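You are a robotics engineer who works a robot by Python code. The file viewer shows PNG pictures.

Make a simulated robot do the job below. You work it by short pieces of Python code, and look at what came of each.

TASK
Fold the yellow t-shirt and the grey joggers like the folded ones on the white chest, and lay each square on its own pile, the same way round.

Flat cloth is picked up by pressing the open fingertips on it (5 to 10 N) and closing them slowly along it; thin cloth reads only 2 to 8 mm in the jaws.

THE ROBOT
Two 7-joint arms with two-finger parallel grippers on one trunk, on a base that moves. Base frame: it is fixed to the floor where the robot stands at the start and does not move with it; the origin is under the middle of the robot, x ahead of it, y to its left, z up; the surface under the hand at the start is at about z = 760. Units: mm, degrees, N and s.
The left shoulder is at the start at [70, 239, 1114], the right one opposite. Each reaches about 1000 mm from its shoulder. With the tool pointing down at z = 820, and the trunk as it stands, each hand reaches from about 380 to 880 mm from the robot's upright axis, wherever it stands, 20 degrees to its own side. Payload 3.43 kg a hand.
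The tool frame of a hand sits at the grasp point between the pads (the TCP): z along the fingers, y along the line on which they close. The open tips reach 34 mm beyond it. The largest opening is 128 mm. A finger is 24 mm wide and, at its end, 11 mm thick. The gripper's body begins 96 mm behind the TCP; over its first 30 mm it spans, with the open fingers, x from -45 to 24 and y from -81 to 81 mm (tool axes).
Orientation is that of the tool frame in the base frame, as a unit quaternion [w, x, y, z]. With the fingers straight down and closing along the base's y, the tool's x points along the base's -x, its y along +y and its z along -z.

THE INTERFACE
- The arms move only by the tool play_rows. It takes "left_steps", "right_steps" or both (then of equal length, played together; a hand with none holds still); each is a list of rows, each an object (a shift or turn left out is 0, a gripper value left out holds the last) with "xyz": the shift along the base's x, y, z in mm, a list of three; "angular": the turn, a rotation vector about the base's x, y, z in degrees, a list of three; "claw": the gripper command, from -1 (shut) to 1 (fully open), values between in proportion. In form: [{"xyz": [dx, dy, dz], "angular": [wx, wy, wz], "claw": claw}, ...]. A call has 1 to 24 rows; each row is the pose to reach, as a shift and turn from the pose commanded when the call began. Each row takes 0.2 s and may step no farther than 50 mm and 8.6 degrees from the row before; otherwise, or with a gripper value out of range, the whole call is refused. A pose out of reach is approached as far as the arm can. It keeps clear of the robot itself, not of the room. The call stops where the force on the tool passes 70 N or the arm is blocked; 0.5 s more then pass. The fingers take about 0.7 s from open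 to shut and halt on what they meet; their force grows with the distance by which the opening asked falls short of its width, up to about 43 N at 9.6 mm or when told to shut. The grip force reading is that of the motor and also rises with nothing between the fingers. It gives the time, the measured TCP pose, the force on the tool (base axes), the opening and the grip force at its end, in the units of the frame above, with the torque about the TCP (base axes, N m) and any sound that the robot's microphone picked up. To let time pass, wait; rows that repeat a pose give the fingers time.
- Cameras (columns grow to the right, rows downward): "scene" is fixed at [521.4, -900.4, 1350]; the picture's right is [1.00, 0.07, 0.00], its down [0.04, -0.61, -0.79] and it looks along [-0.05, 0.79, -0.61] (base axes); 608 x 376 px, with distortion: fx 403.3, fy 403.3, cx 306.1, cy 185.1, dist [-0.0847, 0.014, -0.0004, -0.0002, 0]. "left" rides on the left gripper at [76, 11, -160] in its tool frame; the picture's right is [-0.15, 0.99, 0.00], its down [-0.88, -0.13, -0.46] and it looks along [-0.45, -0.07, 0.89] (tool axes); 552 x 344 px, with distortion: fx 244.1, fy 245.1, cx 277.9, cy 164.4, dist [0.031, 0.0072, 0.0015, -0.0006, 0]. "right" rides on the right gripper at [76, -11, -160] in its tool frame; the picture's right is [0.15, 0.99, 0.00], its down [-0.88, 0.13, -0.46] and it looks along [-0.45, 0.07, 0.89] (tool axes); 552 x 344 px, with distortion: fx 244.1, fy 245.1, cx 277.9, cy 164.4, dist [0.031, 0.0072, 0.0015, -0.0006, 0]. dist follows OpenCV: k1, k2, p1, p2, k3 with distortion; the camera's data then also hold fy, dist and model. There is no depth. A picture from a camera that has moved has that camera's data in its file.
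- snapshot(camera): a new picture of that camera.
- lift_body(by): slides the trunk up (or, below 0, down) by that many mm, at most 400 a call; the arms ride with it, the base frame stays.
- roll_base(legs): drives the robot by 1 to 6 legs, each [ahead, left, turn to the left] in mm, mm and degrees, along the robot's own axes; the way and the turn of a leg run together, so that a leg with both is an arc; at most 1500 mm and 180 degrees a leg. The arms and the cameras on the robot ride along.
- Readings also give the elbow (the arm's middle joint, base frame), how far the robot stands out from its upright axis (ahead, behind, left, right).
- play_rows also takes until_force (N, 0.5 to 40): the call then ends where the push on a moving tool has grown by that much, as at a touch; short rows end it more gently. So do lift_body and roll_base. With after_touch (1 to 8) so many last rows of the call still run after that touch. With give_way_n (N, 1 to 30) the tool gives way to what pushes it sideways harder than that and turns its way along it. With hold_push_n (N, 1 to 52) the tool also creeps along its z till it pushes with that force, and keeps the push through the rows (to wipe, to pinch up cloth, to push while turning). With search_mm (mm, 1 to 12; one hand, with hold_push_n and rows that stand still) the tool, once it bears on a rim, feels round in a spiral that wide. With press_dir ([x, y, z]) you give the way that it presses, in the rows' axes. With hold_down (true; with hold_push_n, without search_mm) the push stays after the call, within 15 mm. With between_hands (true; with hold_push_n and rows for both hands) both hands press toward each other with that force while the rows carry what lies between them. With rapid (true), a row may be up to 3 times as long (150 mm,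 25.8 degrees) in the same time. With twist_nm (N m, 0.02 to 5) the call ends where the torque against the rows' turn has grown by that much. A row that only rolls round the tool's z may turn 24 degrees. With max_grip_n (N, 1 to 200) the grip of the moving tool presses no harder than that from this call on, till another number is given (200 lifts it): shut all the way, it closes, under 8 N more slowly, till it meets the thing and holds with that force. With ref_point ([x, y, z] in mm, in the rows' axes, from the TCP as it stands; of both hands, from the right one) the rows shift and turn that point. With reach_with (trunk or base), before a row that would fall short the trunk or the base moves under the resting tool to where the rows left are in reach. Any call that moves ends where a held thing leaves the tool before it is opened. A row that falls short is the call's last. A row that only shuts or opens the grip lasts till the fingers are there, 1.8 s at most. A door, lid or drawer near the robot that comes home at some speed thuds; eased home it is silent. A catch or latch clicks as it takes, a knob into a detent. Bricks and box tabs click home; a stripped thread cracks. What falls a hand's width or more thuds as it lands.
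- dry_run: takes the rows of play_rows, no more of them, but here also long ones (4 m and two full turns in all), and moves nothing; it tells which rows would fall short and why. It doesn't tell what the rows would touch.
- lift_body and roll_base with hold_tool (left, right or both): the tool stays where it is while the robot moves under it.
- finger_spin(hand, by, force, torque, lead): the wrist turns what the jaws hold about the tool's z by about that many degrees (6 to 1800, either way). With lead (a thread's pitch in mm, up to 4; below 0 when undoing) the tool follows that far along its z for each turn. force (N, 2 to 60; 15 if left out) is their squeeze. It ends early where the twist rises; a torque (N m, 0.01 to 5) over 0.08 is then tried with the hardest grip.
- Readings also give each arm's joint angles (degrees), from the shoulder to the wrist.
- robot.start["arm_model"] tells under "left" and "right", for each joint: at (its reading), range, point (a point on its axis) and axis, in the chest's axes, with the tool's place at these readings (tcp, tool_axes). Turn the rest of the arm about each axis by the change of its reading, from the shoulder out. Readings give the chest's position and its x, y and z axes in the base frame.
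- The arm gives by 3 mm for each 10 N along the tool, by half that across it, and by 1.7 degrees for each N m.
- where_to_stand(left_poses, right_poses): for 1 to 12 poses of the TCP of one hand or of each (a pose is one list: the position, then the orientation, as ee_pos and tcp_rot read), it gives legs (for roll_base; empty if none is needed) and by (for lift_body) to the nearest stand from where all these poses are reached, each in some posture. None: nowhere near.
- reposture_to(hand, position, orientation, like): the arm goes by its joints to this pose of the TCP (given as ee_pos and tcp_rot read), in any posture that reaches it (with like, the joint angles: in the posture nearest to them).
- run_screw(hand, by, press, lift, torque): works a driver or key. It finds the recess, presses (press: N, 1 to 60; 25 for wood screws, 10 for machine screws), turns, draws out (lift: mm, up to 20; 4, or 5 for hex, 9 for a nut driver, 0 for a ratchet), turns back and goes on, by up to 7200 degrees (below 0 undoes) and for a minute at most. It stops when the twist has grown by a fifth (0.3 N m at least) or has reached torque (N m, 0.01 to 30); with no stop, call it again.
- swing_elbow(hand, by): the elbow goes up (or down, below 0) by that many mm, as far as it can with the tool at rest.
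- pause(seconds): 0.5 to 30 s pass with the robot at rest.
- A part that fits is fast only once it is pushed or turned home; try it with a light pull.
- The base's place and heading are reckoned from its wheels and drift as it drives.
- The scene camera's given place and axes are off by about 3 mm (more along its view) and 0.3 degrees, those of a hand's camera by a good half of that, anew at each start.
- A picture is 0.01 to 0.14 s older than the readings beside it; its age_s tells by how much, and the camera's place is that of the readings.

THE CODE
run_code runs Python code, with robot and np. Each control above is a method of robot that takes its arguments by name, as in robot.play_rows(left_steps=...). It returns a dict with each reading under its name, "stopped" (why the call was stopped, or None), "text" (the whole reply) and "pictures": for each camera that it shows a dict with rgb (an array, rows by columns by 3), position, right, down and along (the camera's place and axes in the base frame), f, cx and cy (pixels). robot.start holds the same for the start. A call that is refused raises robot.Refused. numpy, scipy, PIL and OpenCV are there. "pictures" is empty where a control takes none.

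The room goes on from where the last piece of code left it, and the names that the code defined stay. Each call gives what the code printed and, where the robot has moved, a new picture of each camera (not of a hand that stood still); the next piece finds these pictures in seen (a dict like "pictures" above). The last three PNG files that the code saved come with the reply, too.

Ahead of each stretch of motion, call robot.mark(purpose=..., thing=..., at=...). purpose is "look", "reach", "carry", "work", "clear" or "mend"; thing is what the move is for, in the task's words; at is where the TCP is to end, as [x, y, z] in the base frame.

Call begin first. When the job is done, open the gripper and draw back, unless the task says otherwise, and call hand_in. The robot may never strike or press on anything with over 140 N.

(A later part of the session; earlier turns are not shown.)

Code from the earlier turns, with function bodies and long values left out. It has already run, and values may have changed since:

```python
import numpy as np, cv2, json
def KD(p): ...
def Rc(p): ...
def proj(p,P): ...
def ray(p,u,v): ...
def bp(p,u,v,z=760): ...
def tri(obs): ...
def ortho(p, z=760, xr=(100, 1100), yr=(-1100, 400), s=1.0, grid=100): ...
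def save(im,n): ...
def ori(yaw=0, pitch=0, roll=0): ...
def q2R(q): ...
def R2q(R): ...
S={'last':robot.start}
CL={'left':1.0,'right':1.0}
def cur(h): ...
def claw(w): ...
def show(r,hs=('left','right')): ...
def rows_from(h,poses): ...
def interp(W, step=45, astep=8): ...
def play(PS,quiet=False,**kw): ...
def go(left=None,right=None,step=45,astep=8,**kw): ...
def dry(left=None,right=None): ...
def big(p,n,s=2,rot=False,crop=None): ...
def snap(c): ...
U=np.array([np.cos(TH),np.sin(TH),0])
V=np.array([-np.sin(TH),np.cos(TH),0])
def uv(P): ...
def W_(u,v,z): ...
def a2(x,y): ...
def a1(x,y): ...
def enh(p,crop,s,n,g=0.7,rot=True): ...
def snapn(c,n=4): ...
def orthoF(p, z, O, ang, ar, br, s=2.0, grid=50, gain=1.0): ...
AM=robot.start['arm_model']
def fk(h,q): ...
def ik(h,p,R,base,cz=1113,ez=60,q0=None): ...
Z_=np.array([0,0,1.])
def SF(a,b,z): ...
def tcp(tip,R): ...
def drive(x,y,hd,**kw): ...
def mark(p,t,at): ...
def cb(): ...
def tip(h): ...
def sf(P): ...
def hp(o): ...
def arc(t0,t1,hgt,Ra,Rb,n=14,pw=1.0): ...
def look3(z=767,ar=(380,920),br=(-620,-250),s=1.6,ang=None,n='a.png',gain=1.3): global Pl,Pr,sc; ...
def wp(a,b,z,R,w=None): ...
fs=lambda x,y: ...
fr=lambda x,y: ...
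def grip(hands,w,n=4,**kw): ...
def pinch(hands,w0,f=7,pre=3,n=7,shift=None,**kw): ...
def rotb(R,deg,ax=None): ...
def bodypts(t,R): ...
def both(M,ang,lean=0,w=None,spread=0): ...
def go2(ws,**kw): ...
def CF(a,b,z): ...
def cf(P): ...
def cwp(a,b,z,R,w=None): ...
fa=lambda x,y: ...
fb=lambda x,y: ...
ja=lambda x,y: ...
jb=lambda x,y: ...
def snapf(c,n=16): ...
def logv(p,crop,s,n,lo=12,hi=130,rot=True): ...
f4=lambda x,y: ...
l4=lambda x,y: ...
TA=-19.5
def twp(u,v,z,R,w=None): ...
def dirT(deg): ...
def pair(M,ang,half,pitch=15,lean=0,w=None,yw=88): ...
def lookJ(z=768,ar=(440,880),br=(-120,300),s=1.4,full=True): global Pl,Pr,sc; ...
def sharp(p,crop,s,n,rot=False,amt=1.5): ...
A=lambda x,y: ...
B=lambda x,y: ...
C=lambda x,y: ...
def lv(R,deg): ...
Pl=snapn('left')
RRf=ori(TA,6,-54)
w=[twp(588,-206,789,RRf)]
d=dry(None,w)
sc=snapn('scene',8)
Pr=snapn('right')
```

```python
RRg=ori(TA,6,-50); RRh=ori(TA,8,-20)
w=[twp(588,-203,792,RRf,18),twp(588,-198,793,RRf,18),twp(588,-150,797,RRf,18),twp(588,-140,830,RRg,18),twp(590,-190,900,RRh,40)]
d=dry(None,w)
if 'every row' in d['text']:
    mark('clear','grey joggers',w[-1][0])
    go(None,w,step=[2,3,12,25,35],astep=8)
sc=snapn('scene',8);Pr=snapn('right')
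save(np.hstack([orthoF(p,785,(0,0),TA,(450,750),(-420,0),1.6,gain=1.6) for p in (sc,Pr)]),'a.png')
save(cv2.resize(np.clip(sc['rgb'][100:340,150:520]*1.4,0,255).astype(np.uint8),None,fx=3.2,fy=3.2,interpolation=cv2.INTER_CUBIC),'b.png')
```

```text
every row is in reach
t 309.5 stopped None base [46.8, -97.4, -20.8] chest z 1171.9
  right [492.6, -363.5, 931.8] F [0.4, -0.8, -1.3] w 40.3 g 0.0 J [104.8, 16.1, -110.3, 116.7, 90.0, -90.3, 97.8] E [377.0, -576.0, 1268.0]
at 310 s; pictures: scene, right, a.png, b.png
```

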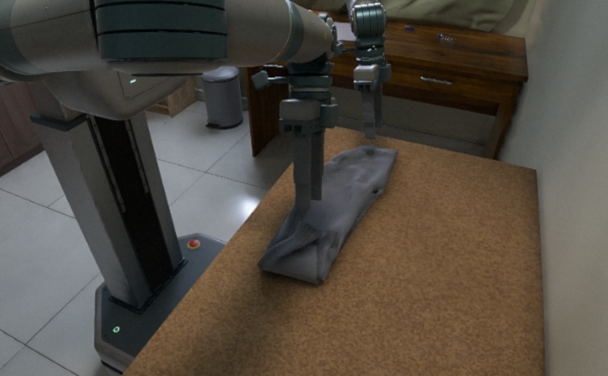

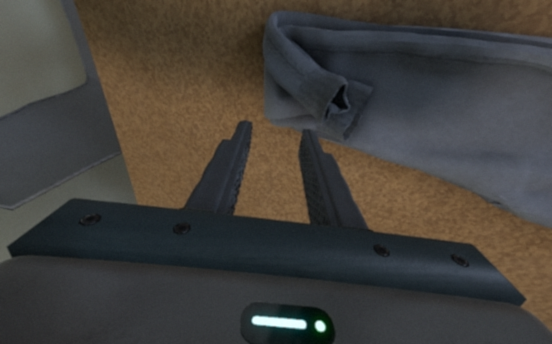

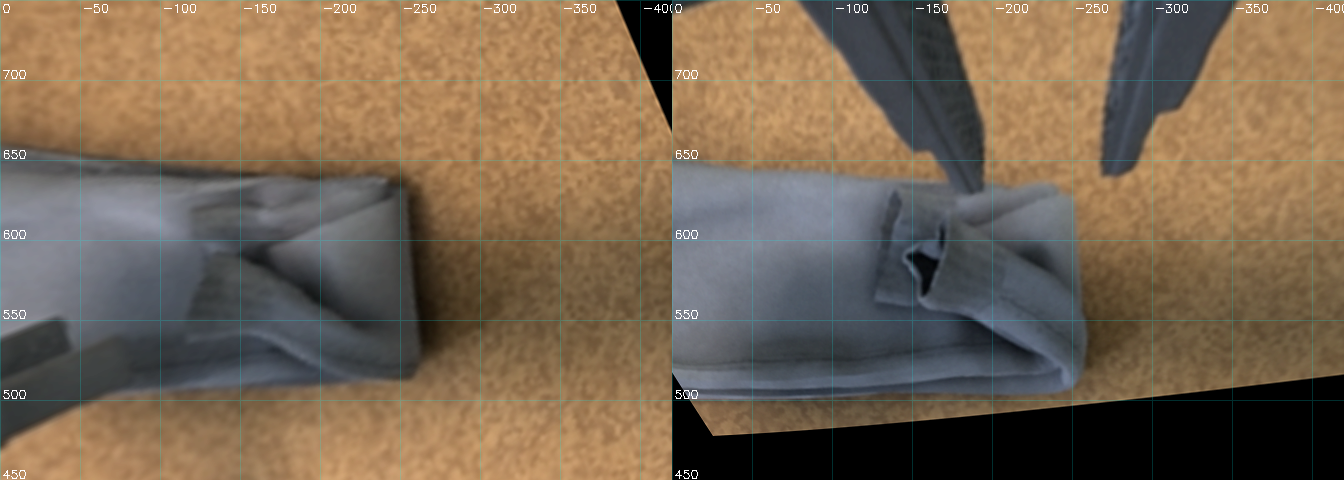

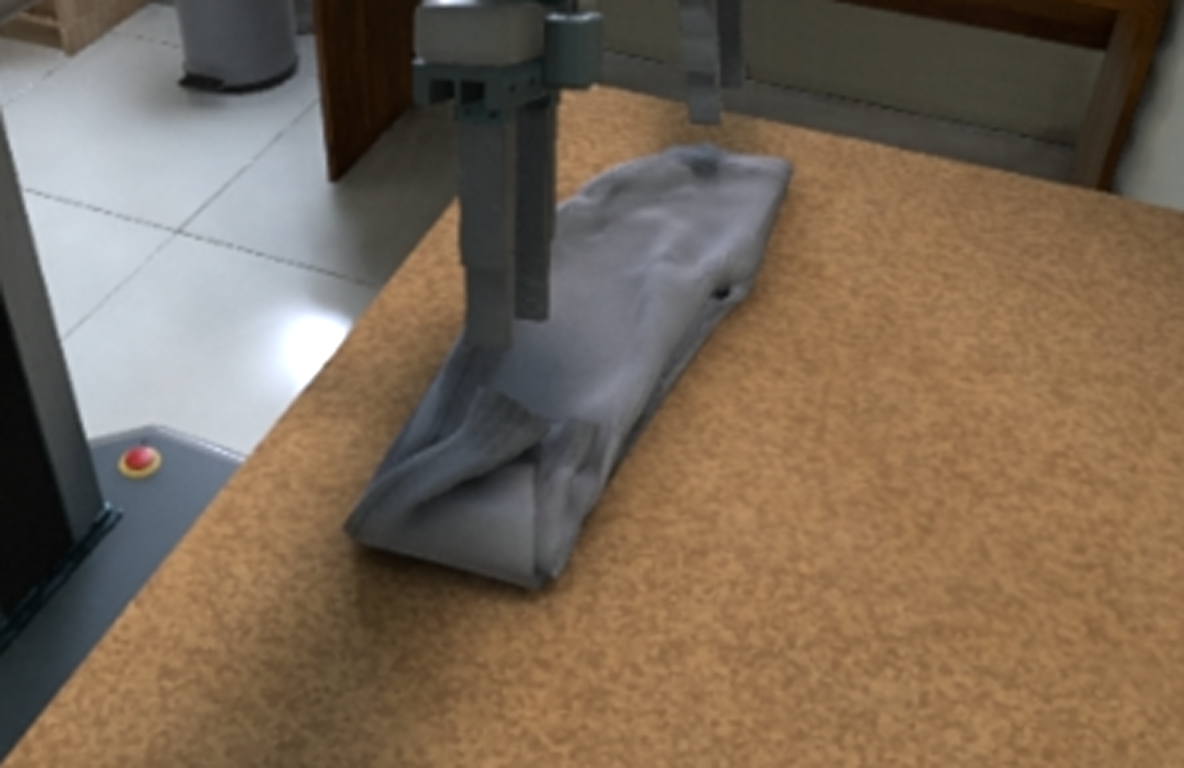

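```python
scf=snapf('scene',16);Prf=snapf('right',16);Plf=snapf('left',16)
def crop(p,x0,y0,x1,y1,s,lo=2,hi=99.7):
    im=p['f32'][y0:y1,x0:x1].astype(np.float32)
    im=cv2.resize(im,None,fx=s,fy=s,interpolation=cv2.INTER_CUBIC)
    bl=cv2.GaussianBlur(im,(0,0),s*1.2); im=im+(im-bl)*0.9
    a,b=np.percentile(im,lo),np.percentile(im,hi)
    return np.clip((im-a*0.6)/(b-a*0.6)*255,0,255).astype(np.uint8)
save(crop(Prf,245,0,405,155,7),'a.png'); save(crop(scf,250,205,355,295,10),'b.png'); save(crop(Plf,0,0,400,200,3),'c.png')
```

```text
at 310 s; pictures: a.png, b.png, c.png
```

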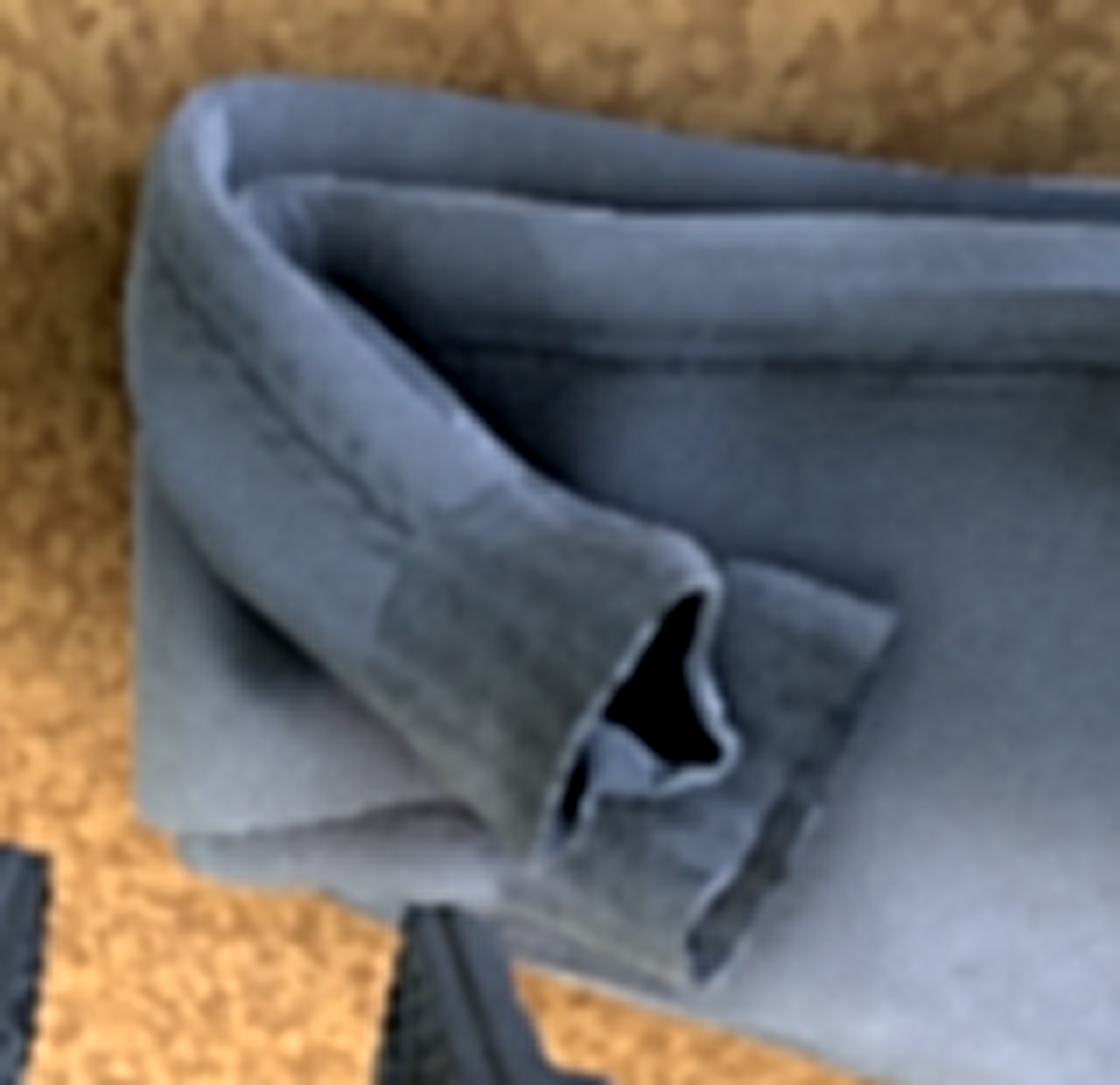

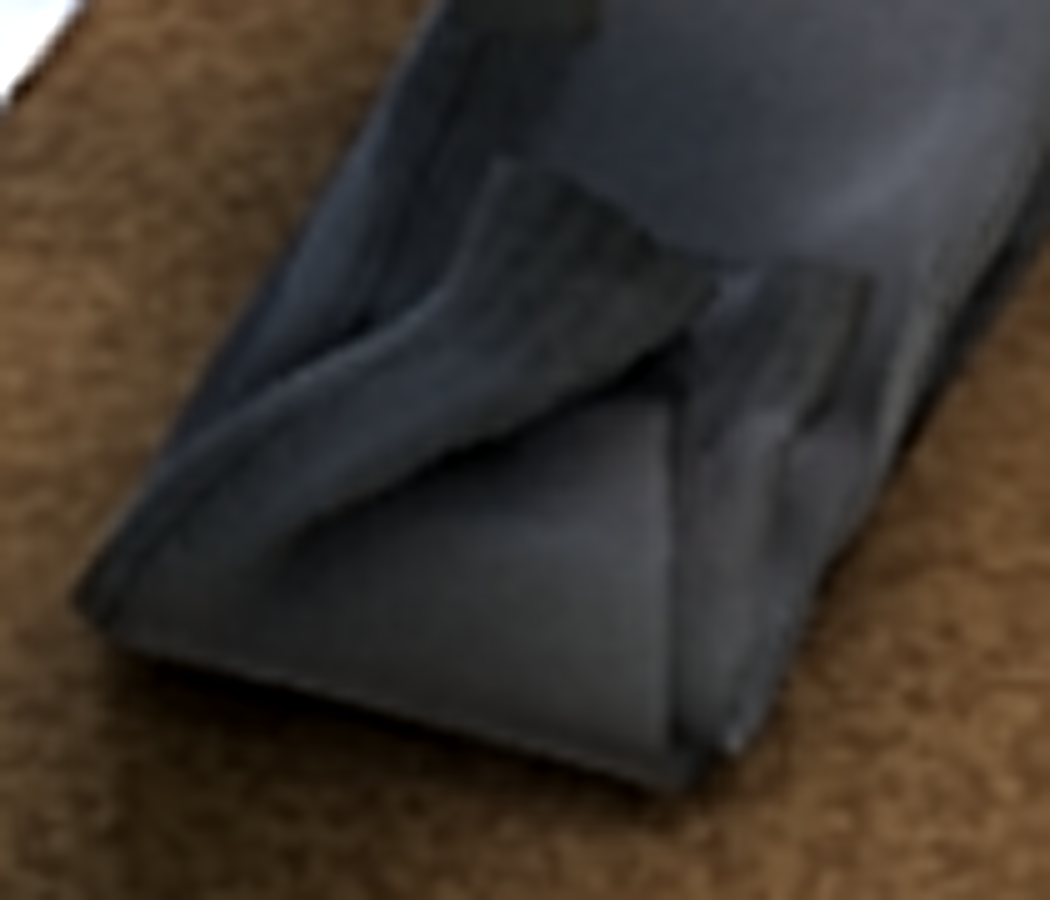

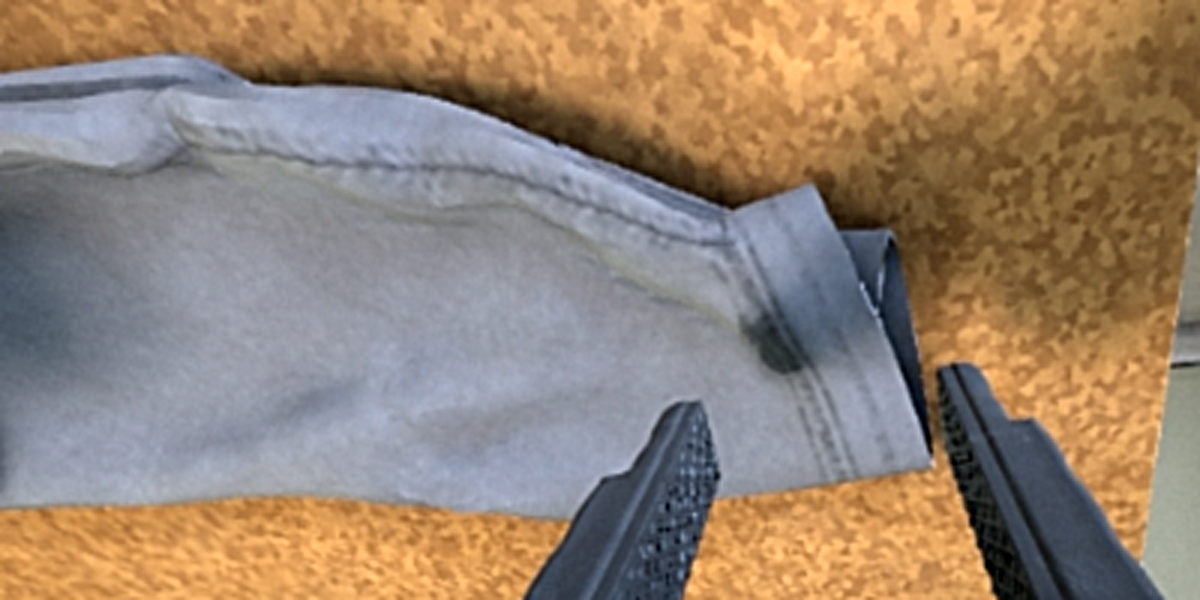

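```python
def T2(a,b):
    X,e=tri([(Prf,245+a[0]/7-.5,a[1]/7-.5),(scf,250+b[0]/10-.5,205+b[1]/10-.5)]); return np.round(uv(X)),np.round(e,1)
print('top near corner',T2((695,550),(497,158)))
print('top far corner',T2((540,865),(715,280)))
print('low cuff far corner',T2((695,985),(872,268)))
print('fold far corner',T2((140,820),(665,770)))
print('fold near corner',T2((175,110),(80,600)))
save(np.hstack([orthoF(p,770,(0,0),TA,(450,750),(-300,280),1.4,gain=1.6) for p in (scf,Plf)]),'a.png')
```

```text
top near corner (array([ 552., -155.,  822.]), array([2., 2.]))
top far corner (array([ 602., -166.,  820.]), array([1.2, 1.2]))
low cuff far corner (array([ 623., -138.,  805.]), array([1.9, 1.9]))
fold far corner (array([ 628., -250.,  785.]), array([0.1, 0.1]))
fold near corner (array([ 512., -254.,  781.]), array([1., 1.]))
at 310 s; pictures: a.png
```

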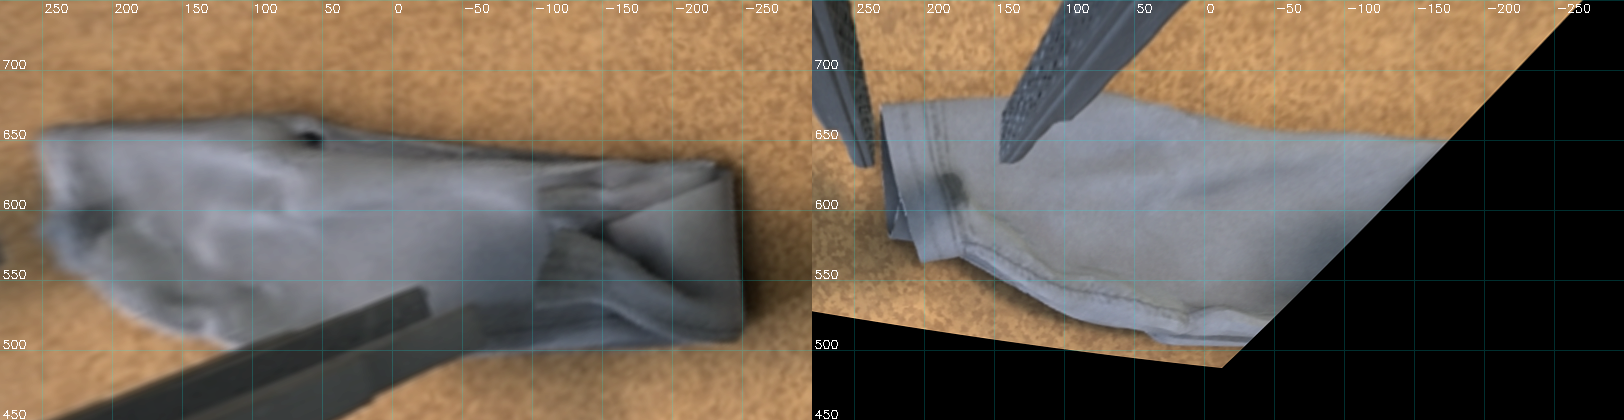

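```python
Rs=ori(TA,18,-5); Rup=ori(TA,10,-8)
w=[twp(588,-183,835,Rs,16),twp(583,-183,801,Rs,16),twp(548,-184,795,Rs,16),twp(542,-186,830,Rs,16),twp(590,-200,895,Rup,30)]
d=dry(None,w)
if 'every row' in d['text']:
    mark('work','grey joggers',w[2][0])
    go(None,w,step=[30,12,7,18,35],astep=8)
scf=snapf('scene',12);Prf=snapf('right',12)
save(np.hstack([orthoF(p,795,(0,0),TA,(450,750),(-420,0),1.6,gain=1.6) for p in (scf,Prf)]),'a.png')
save(crop(scf,240,205,355,295,9),'b.png')
```

```text
every row is in reach
t 313.5 stopped None base [46.8, -97.4, -20.8] chest z 1171.0
  right [485.2, -379.7, 928.0] F [-0.1, -0.7, -0.9] w 30.2 g 0.1 J [104.1, 26.2, -108.8, 123.5, 84.4, -81.4, 96.0] E [333.0, -635.0, 1258.0]
at 314 s; pictures: scene, right, a.png, b.png
```

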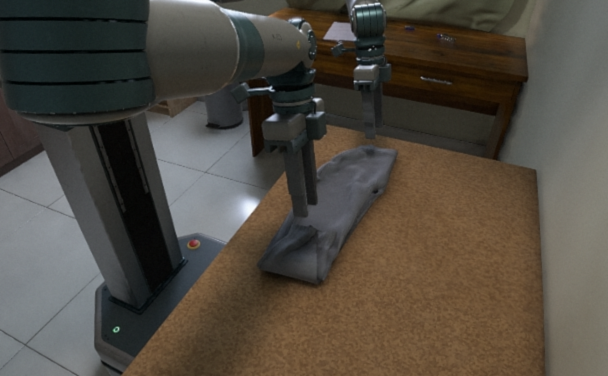

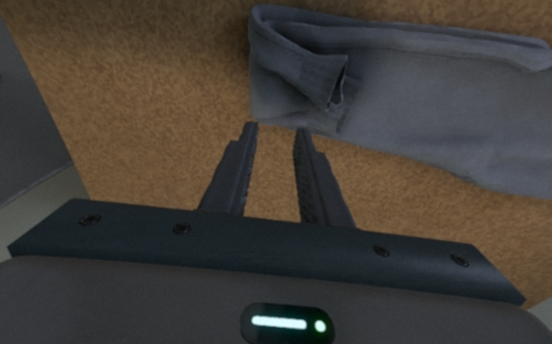

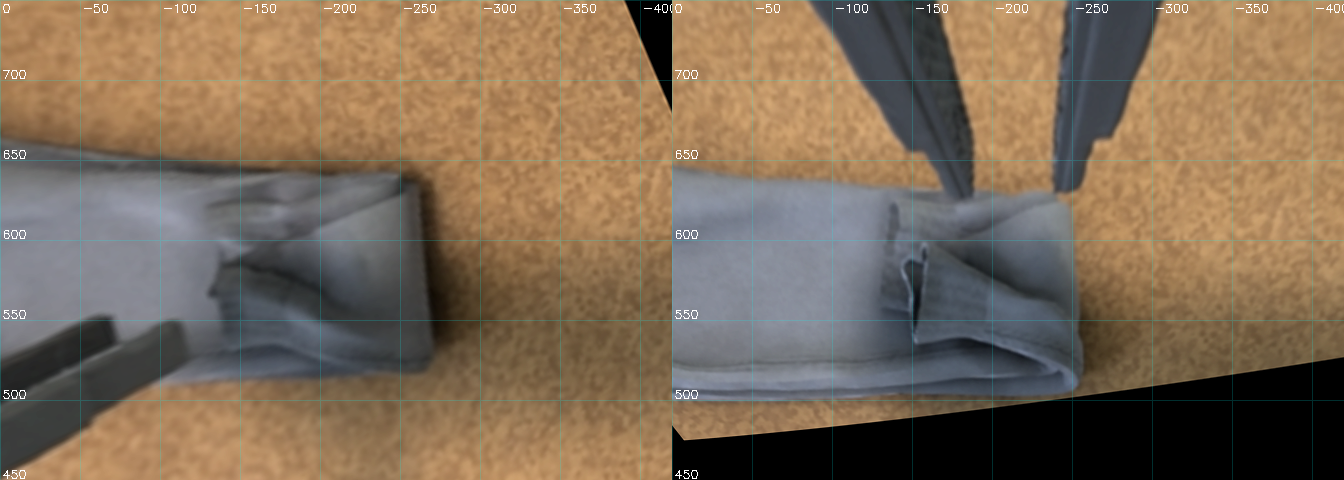

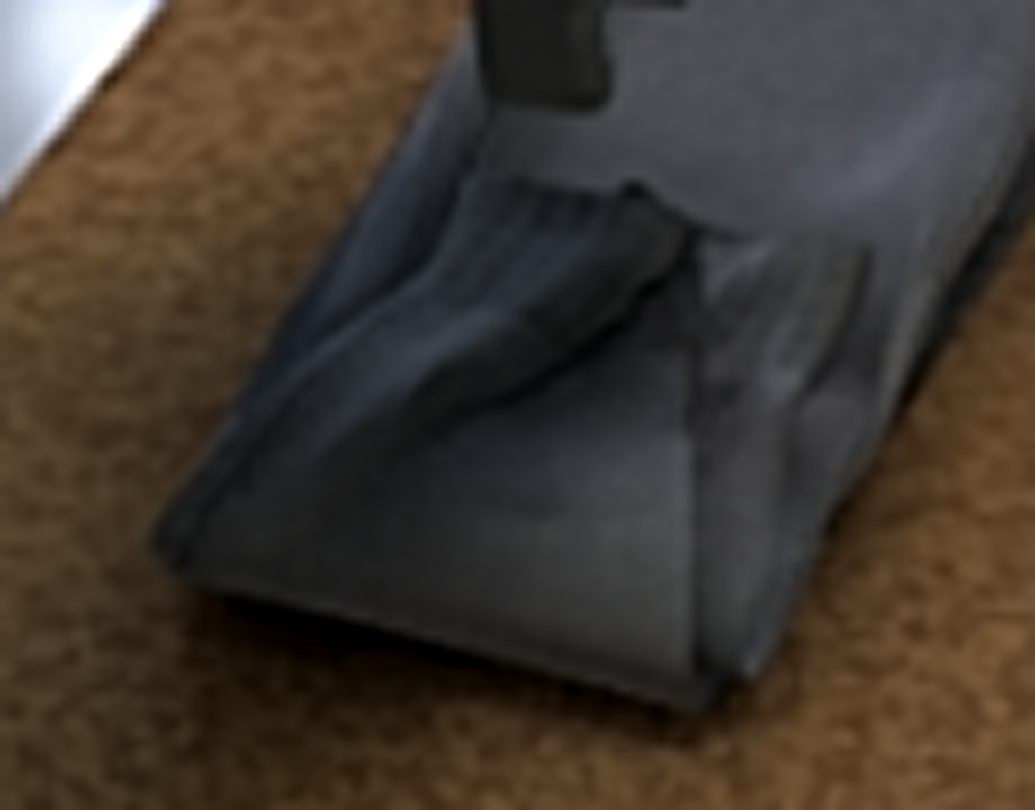

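```python
save(crop(Prf,235,0,395,150,7),'a.png')
Plf=snapf('left',16)
save(crop(Plf,220,40,340,180,7),'b.png')
save(crop(scf,325,130,410,200,12),'c.png')
print(np.round(uv(Plf['position'])),np.round(uv(scf['position'])))
```

```text
[ 503.  233. 1010.] [ 792. -675. 1350.]
at 314 s; pictures: a.png, b.png, c.png
```

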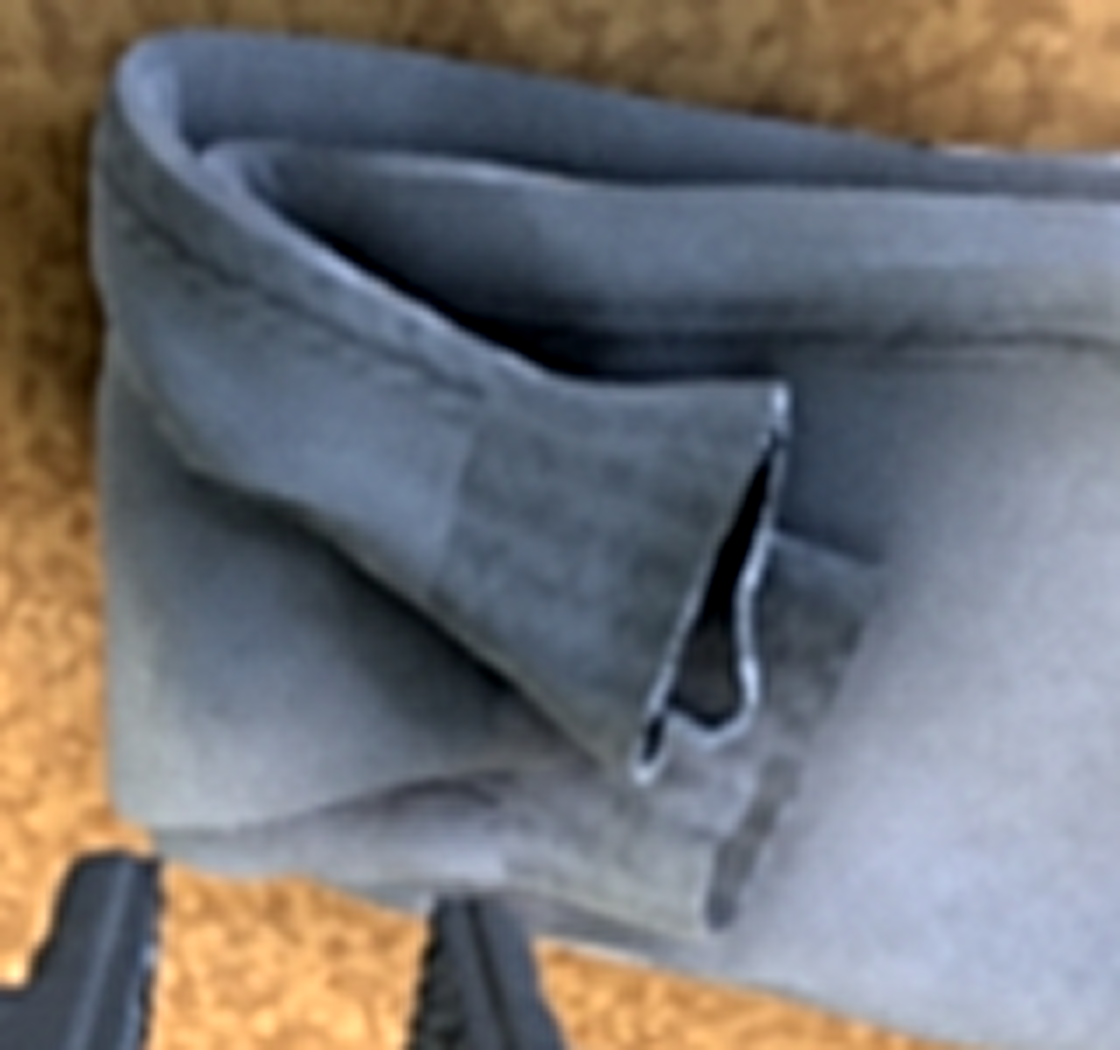

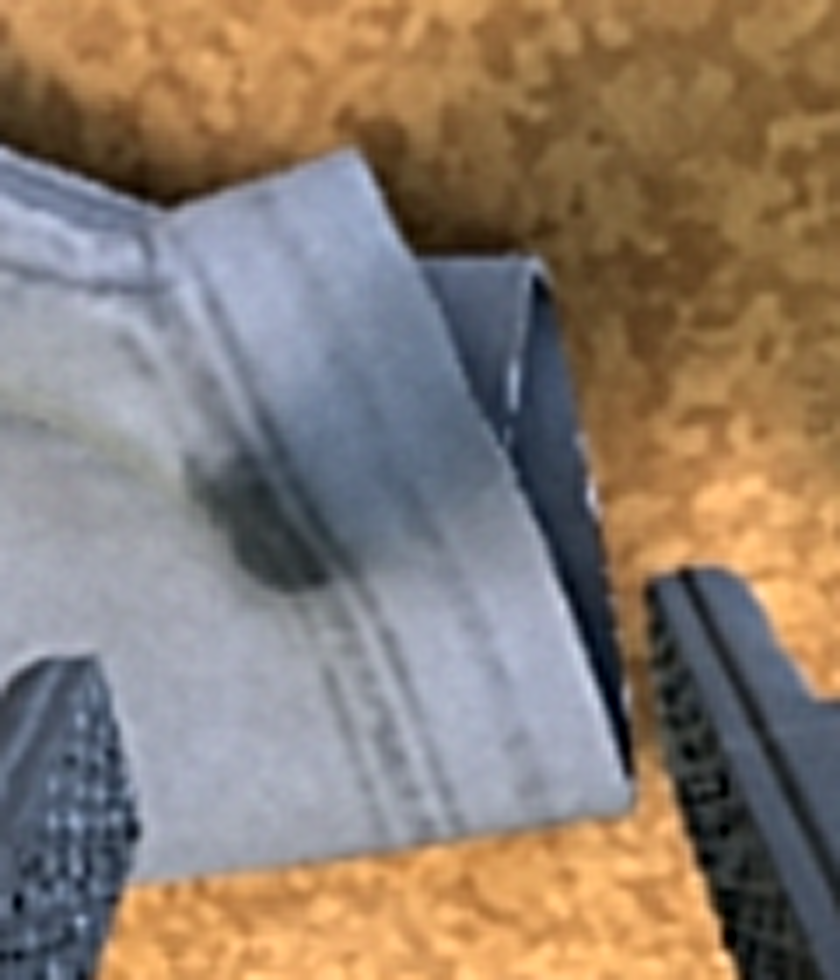

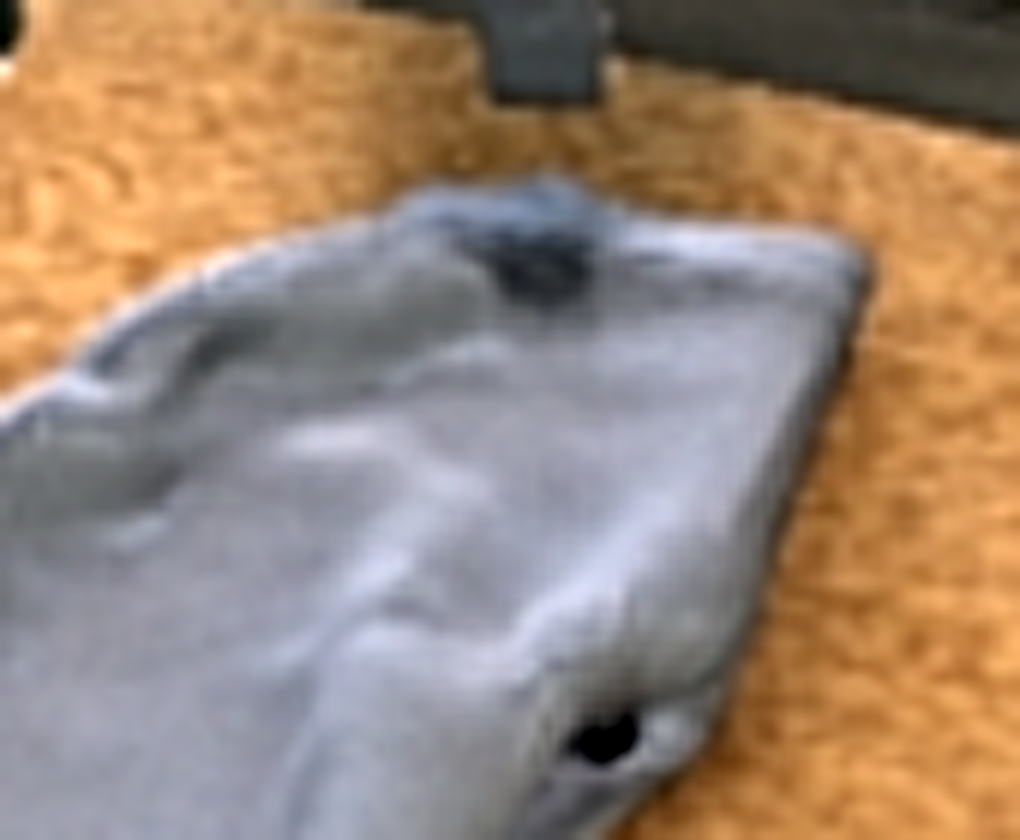

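```python
RL1=ori(TA,6,-11)
wl=[twp(612,199,800,RL1,56),twp(612,199,774,RL1,56)]
def RLr(r): return ori(TA,6,r)
path=[(168,800,-20),(128,855,-15),(72,910,-8),(0,945,2),(-70,940,12),(-130,912,21),(-180,872,28),(-235,840,32),(-275,835,32)]
wa=[twp(612,v,z,RLr(r)) for v,z,r in path]
RRp=ori(TA,8,26); wr=twp(560,-490,870,RRp,72)
d=dry(wl+wa,[wr]*(len(wl)+len(wa)))
```

```text
left hand would fall short: row 11 (row 11: joint 2, 6 at its end (1 is at the shoulder); short by 41.0 mm and 0.0 degrees; no clear posture reaches the last pose from here; it does with the base 71.0 mm ahead and -71.0 to the left and the trunk moved by 150.0; with reach_with the robot looks for a place from which the rows are in reach)
at 314 s; pictures: scene
```

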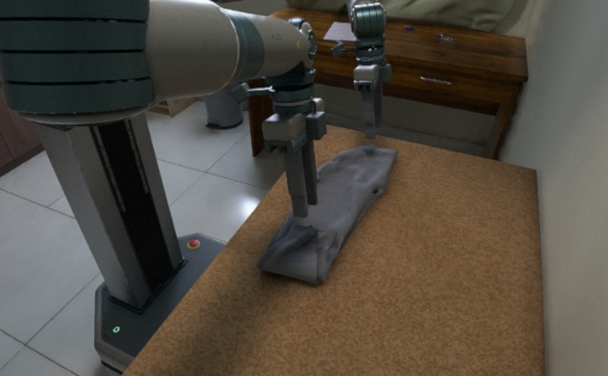

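```python
print({h:np.round(AM[h]['range']).tolist() for h in AM if h in('left','right')})
r=S['last']; qL=r['left_joint angles']; qR=r['right_joint angles']; print(qL,qR)
def B(u,v,h): p=W_(u,v,0); return [p[0],p[1],h]
def tst(h,wp,base,cz,q0,ez=60):
    q,e,pts=ik(h,wp[0],wp[1],base,cz,ez,q0); print('  ',h,'err %.1f'%e,np.round(q).tolist(),'elbow',np.round(uv(pts[3])),'wrist',np.round(uv(pts[5]))); return q,pts
for st in [(77,-170,-21),(77,-130,-32),(70,-100,-40)]:
    print(st)
    for wp in [twp(612,199,765,RL1),twp(612,-285,835,RLr(32)),twp(590,-45,770,RLr(-25)),twp(590,-55,930,RLr(-45))]: tst('left',wp,B(*st),1171,qL)
    for wp in [twp(560,-490,870,RRp),twp(600,-225,780,RRp)]: tst('right',wp,B(*st),1171,qR)
for st in [(-300,-420,-65),(-330,-400,-70),(-200,-370,-85),(-120,-370,-100)]:
    print(st)
    tst('left',twp(-115,-810,828,RLr(-35)),B(*st),1171,qL); tst('right',twp(-110,-1000,845,RLr(8)),B(*st),1171,qR)
```

```text
{'left': [[-66.0, 170.0], [-23.0, 147.0], [-147.0, 147.0], [2.0, 144.0], [-164.0, 164.0], [-115.0, 115.0], [-172.0, 172.0]], 'right': [[-66.0, 170.0], [-23.0, 147.0], [-147.0, 147.0], [2.0, 144.0], [-164.0, 164.0], [-115.0, 115.0], [-172.0, 172.0]]}
[86.1, 61.7, -97.4, 125.4, 74.6, -73.8, 67.0] [104.1, 26.2, -108.8, 123.5, 84.4, -81.4, 96.0]
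(77, -170, -21)
   left err 0.0 [112.0, 61.0, -145.0, 111.0, 92.0, -41.0, 44.0] elbow [ 379.  428. 1231.] wrist [ 584.  250. 1029.]
   left err 0.0 [99.0, -23.0, -123.0, 68.0, 106.0, -92.0, 87.0] elbow [ 526. -133. 1215.] wrist [ 588. -428. 1063.]
   left err 0.0 [104.0, 40.0, -139.0, 120.0, 74.0, -25.0, 83.0] elbow [ 495.  318. 1231.] wrist [ 564.   69. 1013.]
   left err 0.0 [107.0, 57.0, -122.0, 123.0, 116.0, -30.0, 43.0] elbow [ 405.  410. 1231.] wrist [ 570.  136. 1120.]
   right err 0.0 [118.0, 70.0, -136.0, 121.0, 106.0, -46.0, 34.0] elbow [ 282. -809. 1231.] wrist [ 526. -608. 1110.]
   right err 0.0 [102.0, 29.0, -133.0, 117.0, 69.0, -26.0, 94.0] elbow [ 516. -603. 1231.] wrist [ 566. -343. 1020.]
(77, -130, -32)
   left err 0.0 [117.0, 77.0, -147.0, 120.0, 81.0, -49.0, 54.0] elbow [ 392.  472. 1197.] wrist [ 584.  250. 1029.]
   left err 0.0 [101.0, -16.0, -127.0, 71.0, 111.0, -90.0, 92.0] elbow [ 553. -137. 1231.] wrist [ 588. -428. 1063.]
   left err 0.0 [106.0, 48.0, -143.0, 128.0, 57.0, -27.0, 104.0] elbow [ 548.  327. 1231.] wrist [ 564.   69. 1013.]
   left err 0.0 [115.0, 68.0, -131.0, 132.0, 102.0, -27.0, 60.0] elbow [ 449.  432. 1231.] wrist [ 570.  136. 1120.]
   right err 0.0 [107.0, 58.0, -124.0, 110.0, 114.0, -49.0, 23.0] elbow [ 254. -769. 1231.] wrist [ 526. -608. 1110.]
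   right err 0.0 [101.0, 20.0, -131.0, 109.0, 89.0, -24.0, 71.0] elbow [ 461. -586. 1231.] wrist [ 566. -343. 1020.]
(70, -100, -40)
   left err 0.0 [-28.0, 102.0, -8.0, 125.0, 77.0, -42.0, 61.0] elbow [ 428.  472. 1231.] wrist [ 584.  250. 1029.]
   left err 0.0 [101.0, -10.0, -127.0, 73.0, 111.0, -90.0, 95.0] elbow [ 569. -135. 1231.] wrist [ 588. -428. 1063.]
   left err 0.0 [108.0, 54.0, -147.0, 131.0, 49.0, -30.0, 113.0] elbow [ 577.  330. 1229.] wrist [ 564.   69. 1013.]
   left err 0.0 [127.0, 74.0, -143.0, 136.0, 93.0, -26.0, 70.0] elbow [ 475.  441. 1231.] wrist [ 570.  136. 1120.]
   right err 0.0 [104.0, 47.0, -121.0, 100.0, 121.0, -51.0, 14.0] elbow [ 234. -729. 1231.] wrist [ 526. -608. 1110.]
   right err 0.0 [101.0, 13.0, -131.0, 102.0, 107.0, -25.0, 50.0] elbow [ 416. -561. 1231.] wrist [ 566. -343. 1020.]
(-300, -420, -65)
   left err 0.1 [74.0, 2.0, -101.0, 132.0, 35.0, -94.0, 172.0] elbow [ 196. -601. 1046.] wrist [-138. -655. 1048.]
   right err 0.0 [105.0, 52.0, -121.0, 110.0, 100.0, -62.0, 6.0] elbow [ -453. -1058.  1231.] wrist [ -138. -1038.  1111.]
(-330, -400, -70)
   left err 0.1 [76.0, 10.0, -101.0, 132.0, 35.0, -91.0, 172.0] elbow [ 194. -590. 1062.] wrist [-138. -655. 1048.]
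   right err 0.0 [102.0, 41.0, -119.0, 99.0, 105.0, -62.0, -0.0] elbow [ -454. -1027.  1231.] wrist [ -138. -1038.  1111.]
(-200, -370, -85)
   left err 0.2 [59.0, 2.0, -89.0, 130.0, 28.0, -115.0, 172.0] elbow [ 186. -673.  953.] wrist [-138. -655. 1048.]
   right err 0.0 [101.0, 35.0, -118.0, 95.0, 108.0, -64.0, -15.0] elbow [-442. -951. 1231.] wrist [ -138. -1038.  1111.]
(-120, -370, -100)
   left err 48.1 [52.0, 7.0, -84.0, 129.0, 22.0, -115.0, 172.0] elbow [ 208. -730.  913.] wrist [-105. -680. 1030.]
   right err 0.0 [100.0, 24.0, -117.0, 87.0, 112.0, -66.0, -26.0] elbow [-419. -893. 1231.] wrist [ -138. -1038.  1111.]
at 314 s; pictures: none, as the robot has not moved
```

```python
b=B(77,-125,-28)
mark('reach','grey joggers',cur('left')[0])
drive(*b,hold_tool='left')
Plf=snapf('left',8)
save(orthoF(Plf,765,(0,0),TA,(530,720),(130,290),5,grid=10,gain=1.4),'a.png')
print(uv(tip('left')),uv(tip('right')))
```

```text
t 315.6 stopped None base [33.9, -140.5, -28.0] chest z 1171.1
  left [638.5, -4.1, 867.9] F [-0.5, -0.8, 0.0] w 63.3 g 0.0 J [84.3, 78.6, -96.1, 127.7, 75.8, -72.3, 59.2] E [502.0, 346.0, 1156.0]
  right [431.1, -477.9, 927.9] F [-0.2, -0.8, -0.2] w 30.2 g 0.0 J [104.1, 26.3, -108.9, 123.5, 84.3, -81.4, 96.0] E [248.0, -713.0, 1258.0]
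[608.93629694 206.4452717  834.49898912] [ 571.00039918 -311.90308127  894.70834409]
at 316 s; pictures: scene, right, a.png
```

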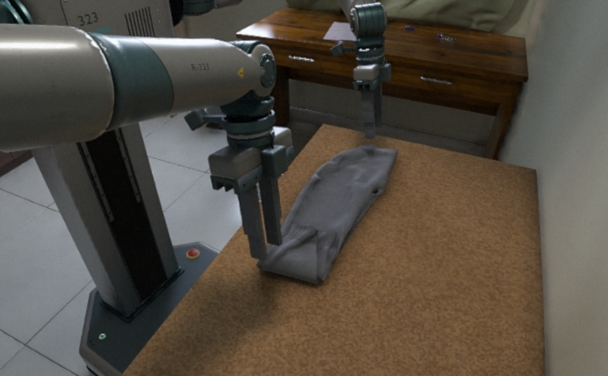

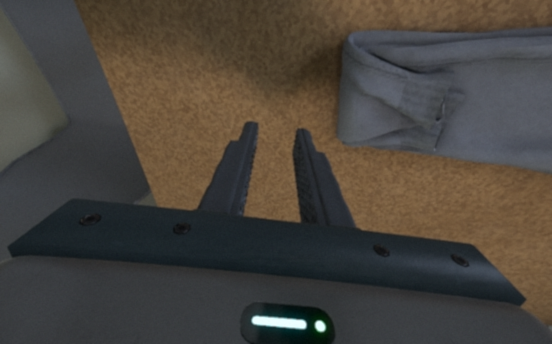

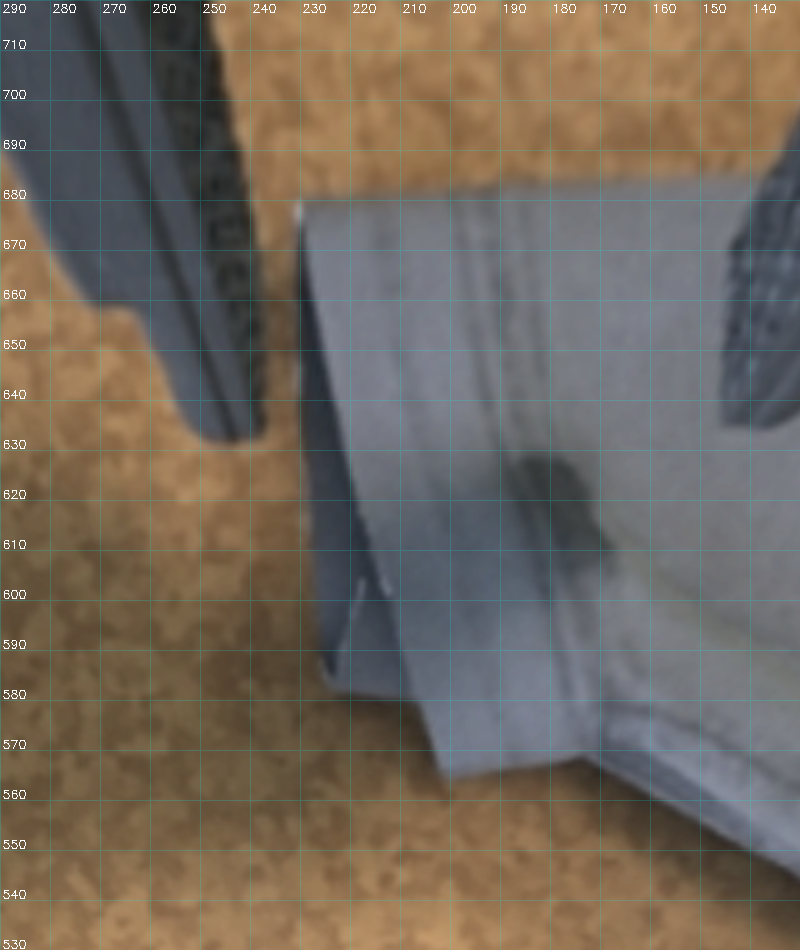

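```python
wl=[twp(620,199,803,RL1,56),twp(620,199,773,RL1,56)]
wr=[twp(565,-400,885,ori(TA,8,10),50),twp(560,-485,870,RRp,72)]
wa=[twp(618,v,z,RLr(r)) for v,z,r in path]
d=dry(wl+wa,wr+[wr[-1]]*len(wa))
if 'every row' in d['text']:
    mark('reach','grey joggers',wl[-1][0])
    go(wl,wr,step=[30,20])
Plf=snapf('left',8)
save(crop(Plf,150,30,400,210,4.5),'a.png')
```

```text
every row is in reach
t 318.6 stopped None base [33.9, -140.5, -28.0] chest z 1169.7
  left [648.8, -12.4, 806.8] F [-0.2, -0.7, -0.3] w 56.3 g 0.1 J [77.5, 76.6, -97.7, 119.1, 79.2, -61.5, 52.0] E [510.0, 337.0, 1137.0]
  right [357.2, -656.0, 900.7] F [-1.2, 0.7, 1.3] w 72.5 g 0.1 J [93.6, 68.1, -104.0, 114.8, 104.5, -58.3, 30.1] E [-33.0, -817.0, 1174.0]
at 319 s; pictures: scene, right, left, a.png
```

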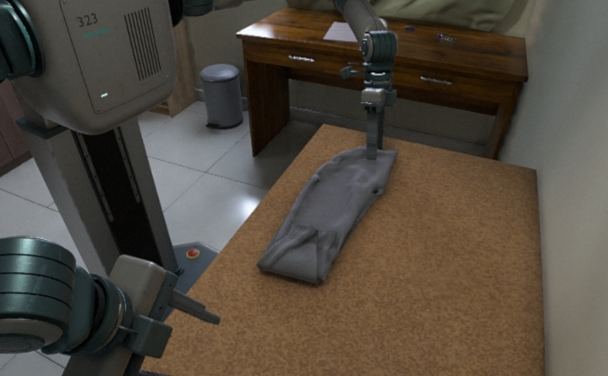

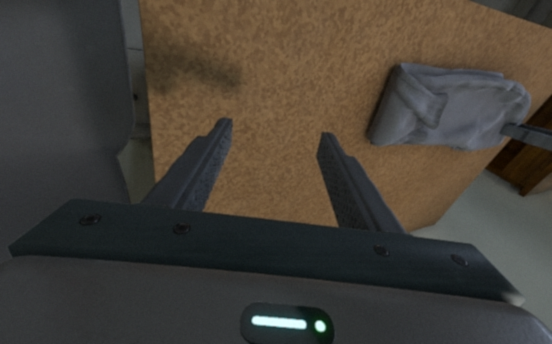

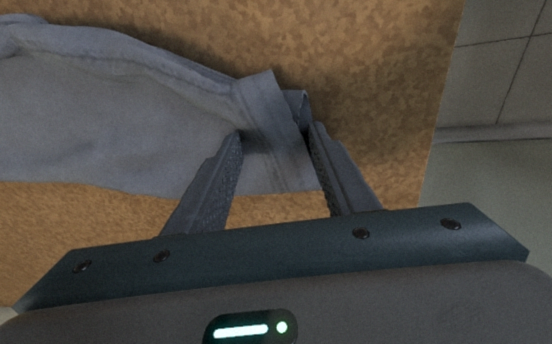

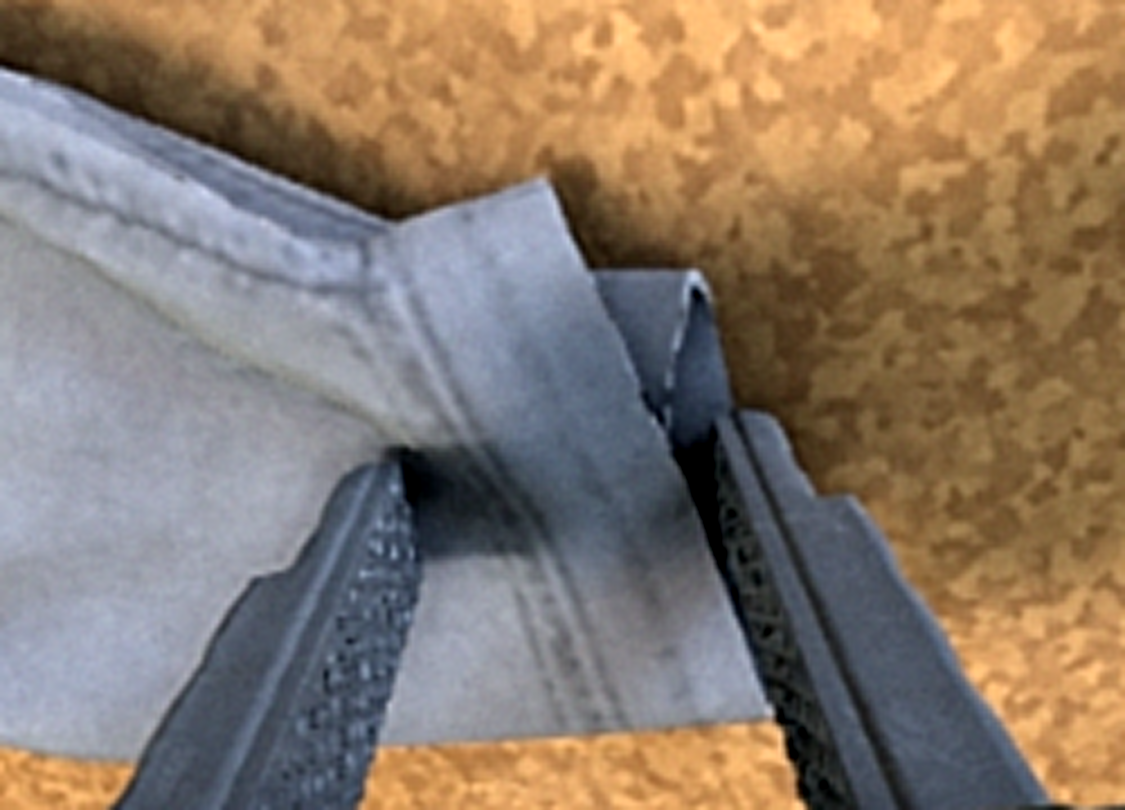

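```python
mark('reach','grey joggers',cur('left')[0]-V*14-Z_*5)
dr=[0,1,4,8,11,11,11]; sh=[3,6,8,9,10,11,12]
rows=[{'claw':claw(56)}]*3+[{'claw':claw(56*(1-k/7)),'xyz':[float(a) for a in -V*sh[k-1]],'angular':[float(a) for a in -U*dr[k-1]]} for k in range(1,8)]
rows.append(dict(rows[-1],claw=-1.0))
r=robot.play_rows(left_steps=rows,hold_push_n=7,press_dir=[0,0,-1]); S['last']=r; CL['left']=-1.0; show(r,('left',))
print(uv(tip('left')))
Plf=snapf('left',8)
save(crop(Plf,150,30,400,210,4.5),'a.png')
```

```text
t 321.4 stopped None base [33.9, -140.5, -28.0] chest z 1169.7
  left [645.8, -23.3, 802.1] F [0.1, 2.5, 8.7] w 9.2 g 42.6 J [73.9, 78.7, -96.4, 115.5, 89.8, -51.6, 41.6] E [497.0, 349.0, 1134.0]
[620.1420302  180.96720672 770.74429095]
at 321 s; pictures: scene, left, a.png
```

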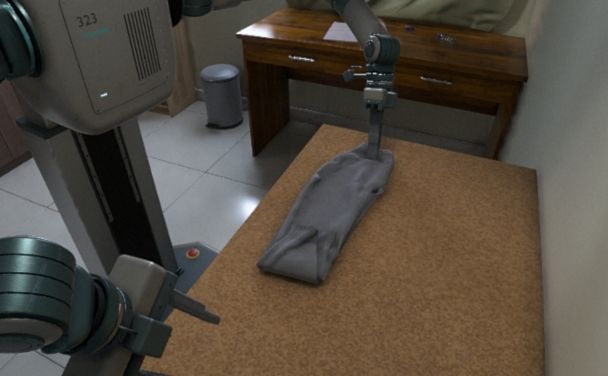

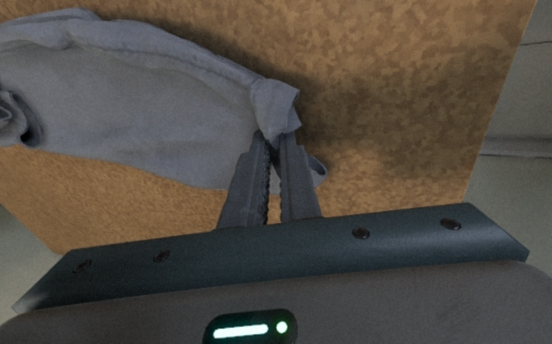

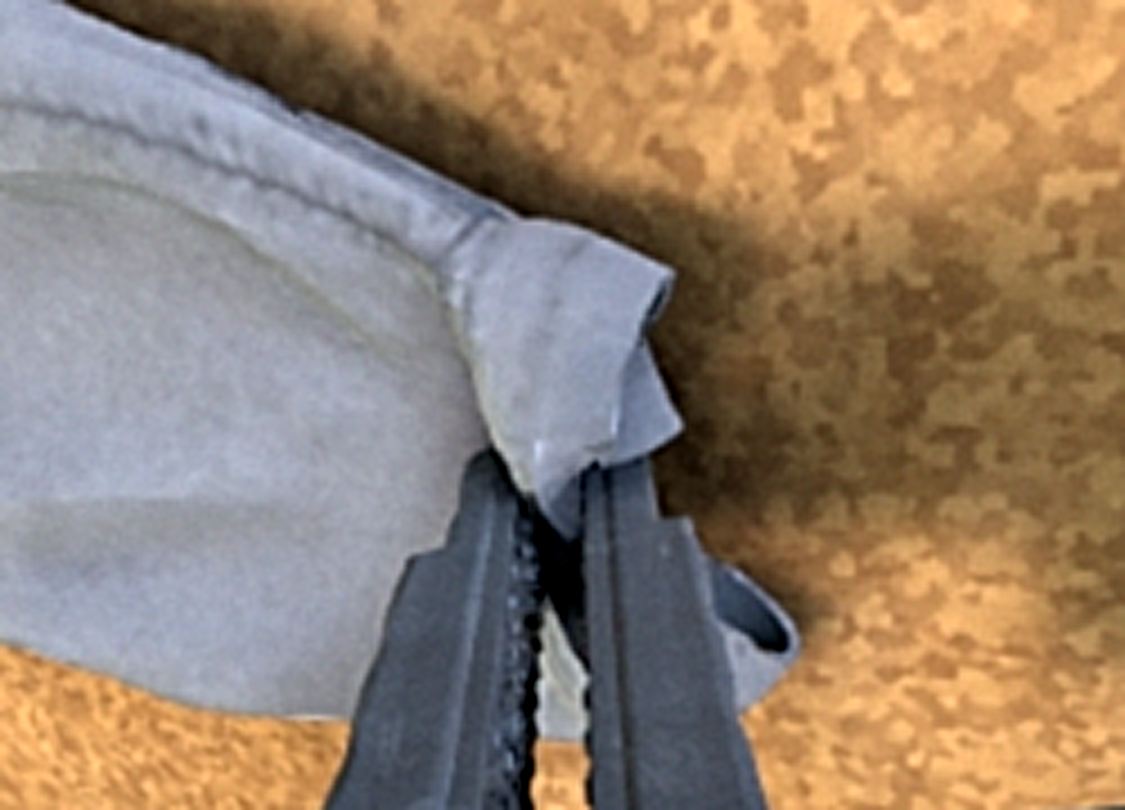

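```python
path=[(166,800,-20),(128,855,-15),(72,908,-8),(0,942,2),(-70,938,12),(-130,912,21),(-180,875,28)]
wa=[twp(620,v,z,RLr(r)) for v,z,r in path]
mark('work','grey joggers',wa[-1][0])
go(wa[:3],None,step=[15,24,28])
scf=snapf('scene',8);Prf=snapf('right',8);Plf=snapf('left',8)
save(crop(scf,240,70,430,295,4.5),'a.png'); save(crop(Plf,100,0,450,220,3.2),'b.png'); save(crop(Prf,350,30,552,180,5),'c.png')
```

```text
t 323.8 stopped None base [33.9, -140.5, -28.0] chest z 1171.8
  left [606.3, -134.2, 938.3] F [0.0, -0.6, -0.8] w 9.0 g 42.6 J [89.9, 61.8, -89.8, 127.3, 86.6, -80.4, 73.6] E [580.0, 246.0, 1172.0]
at 324 s; pictures: scene, left, a.png, b.png, c.png
```

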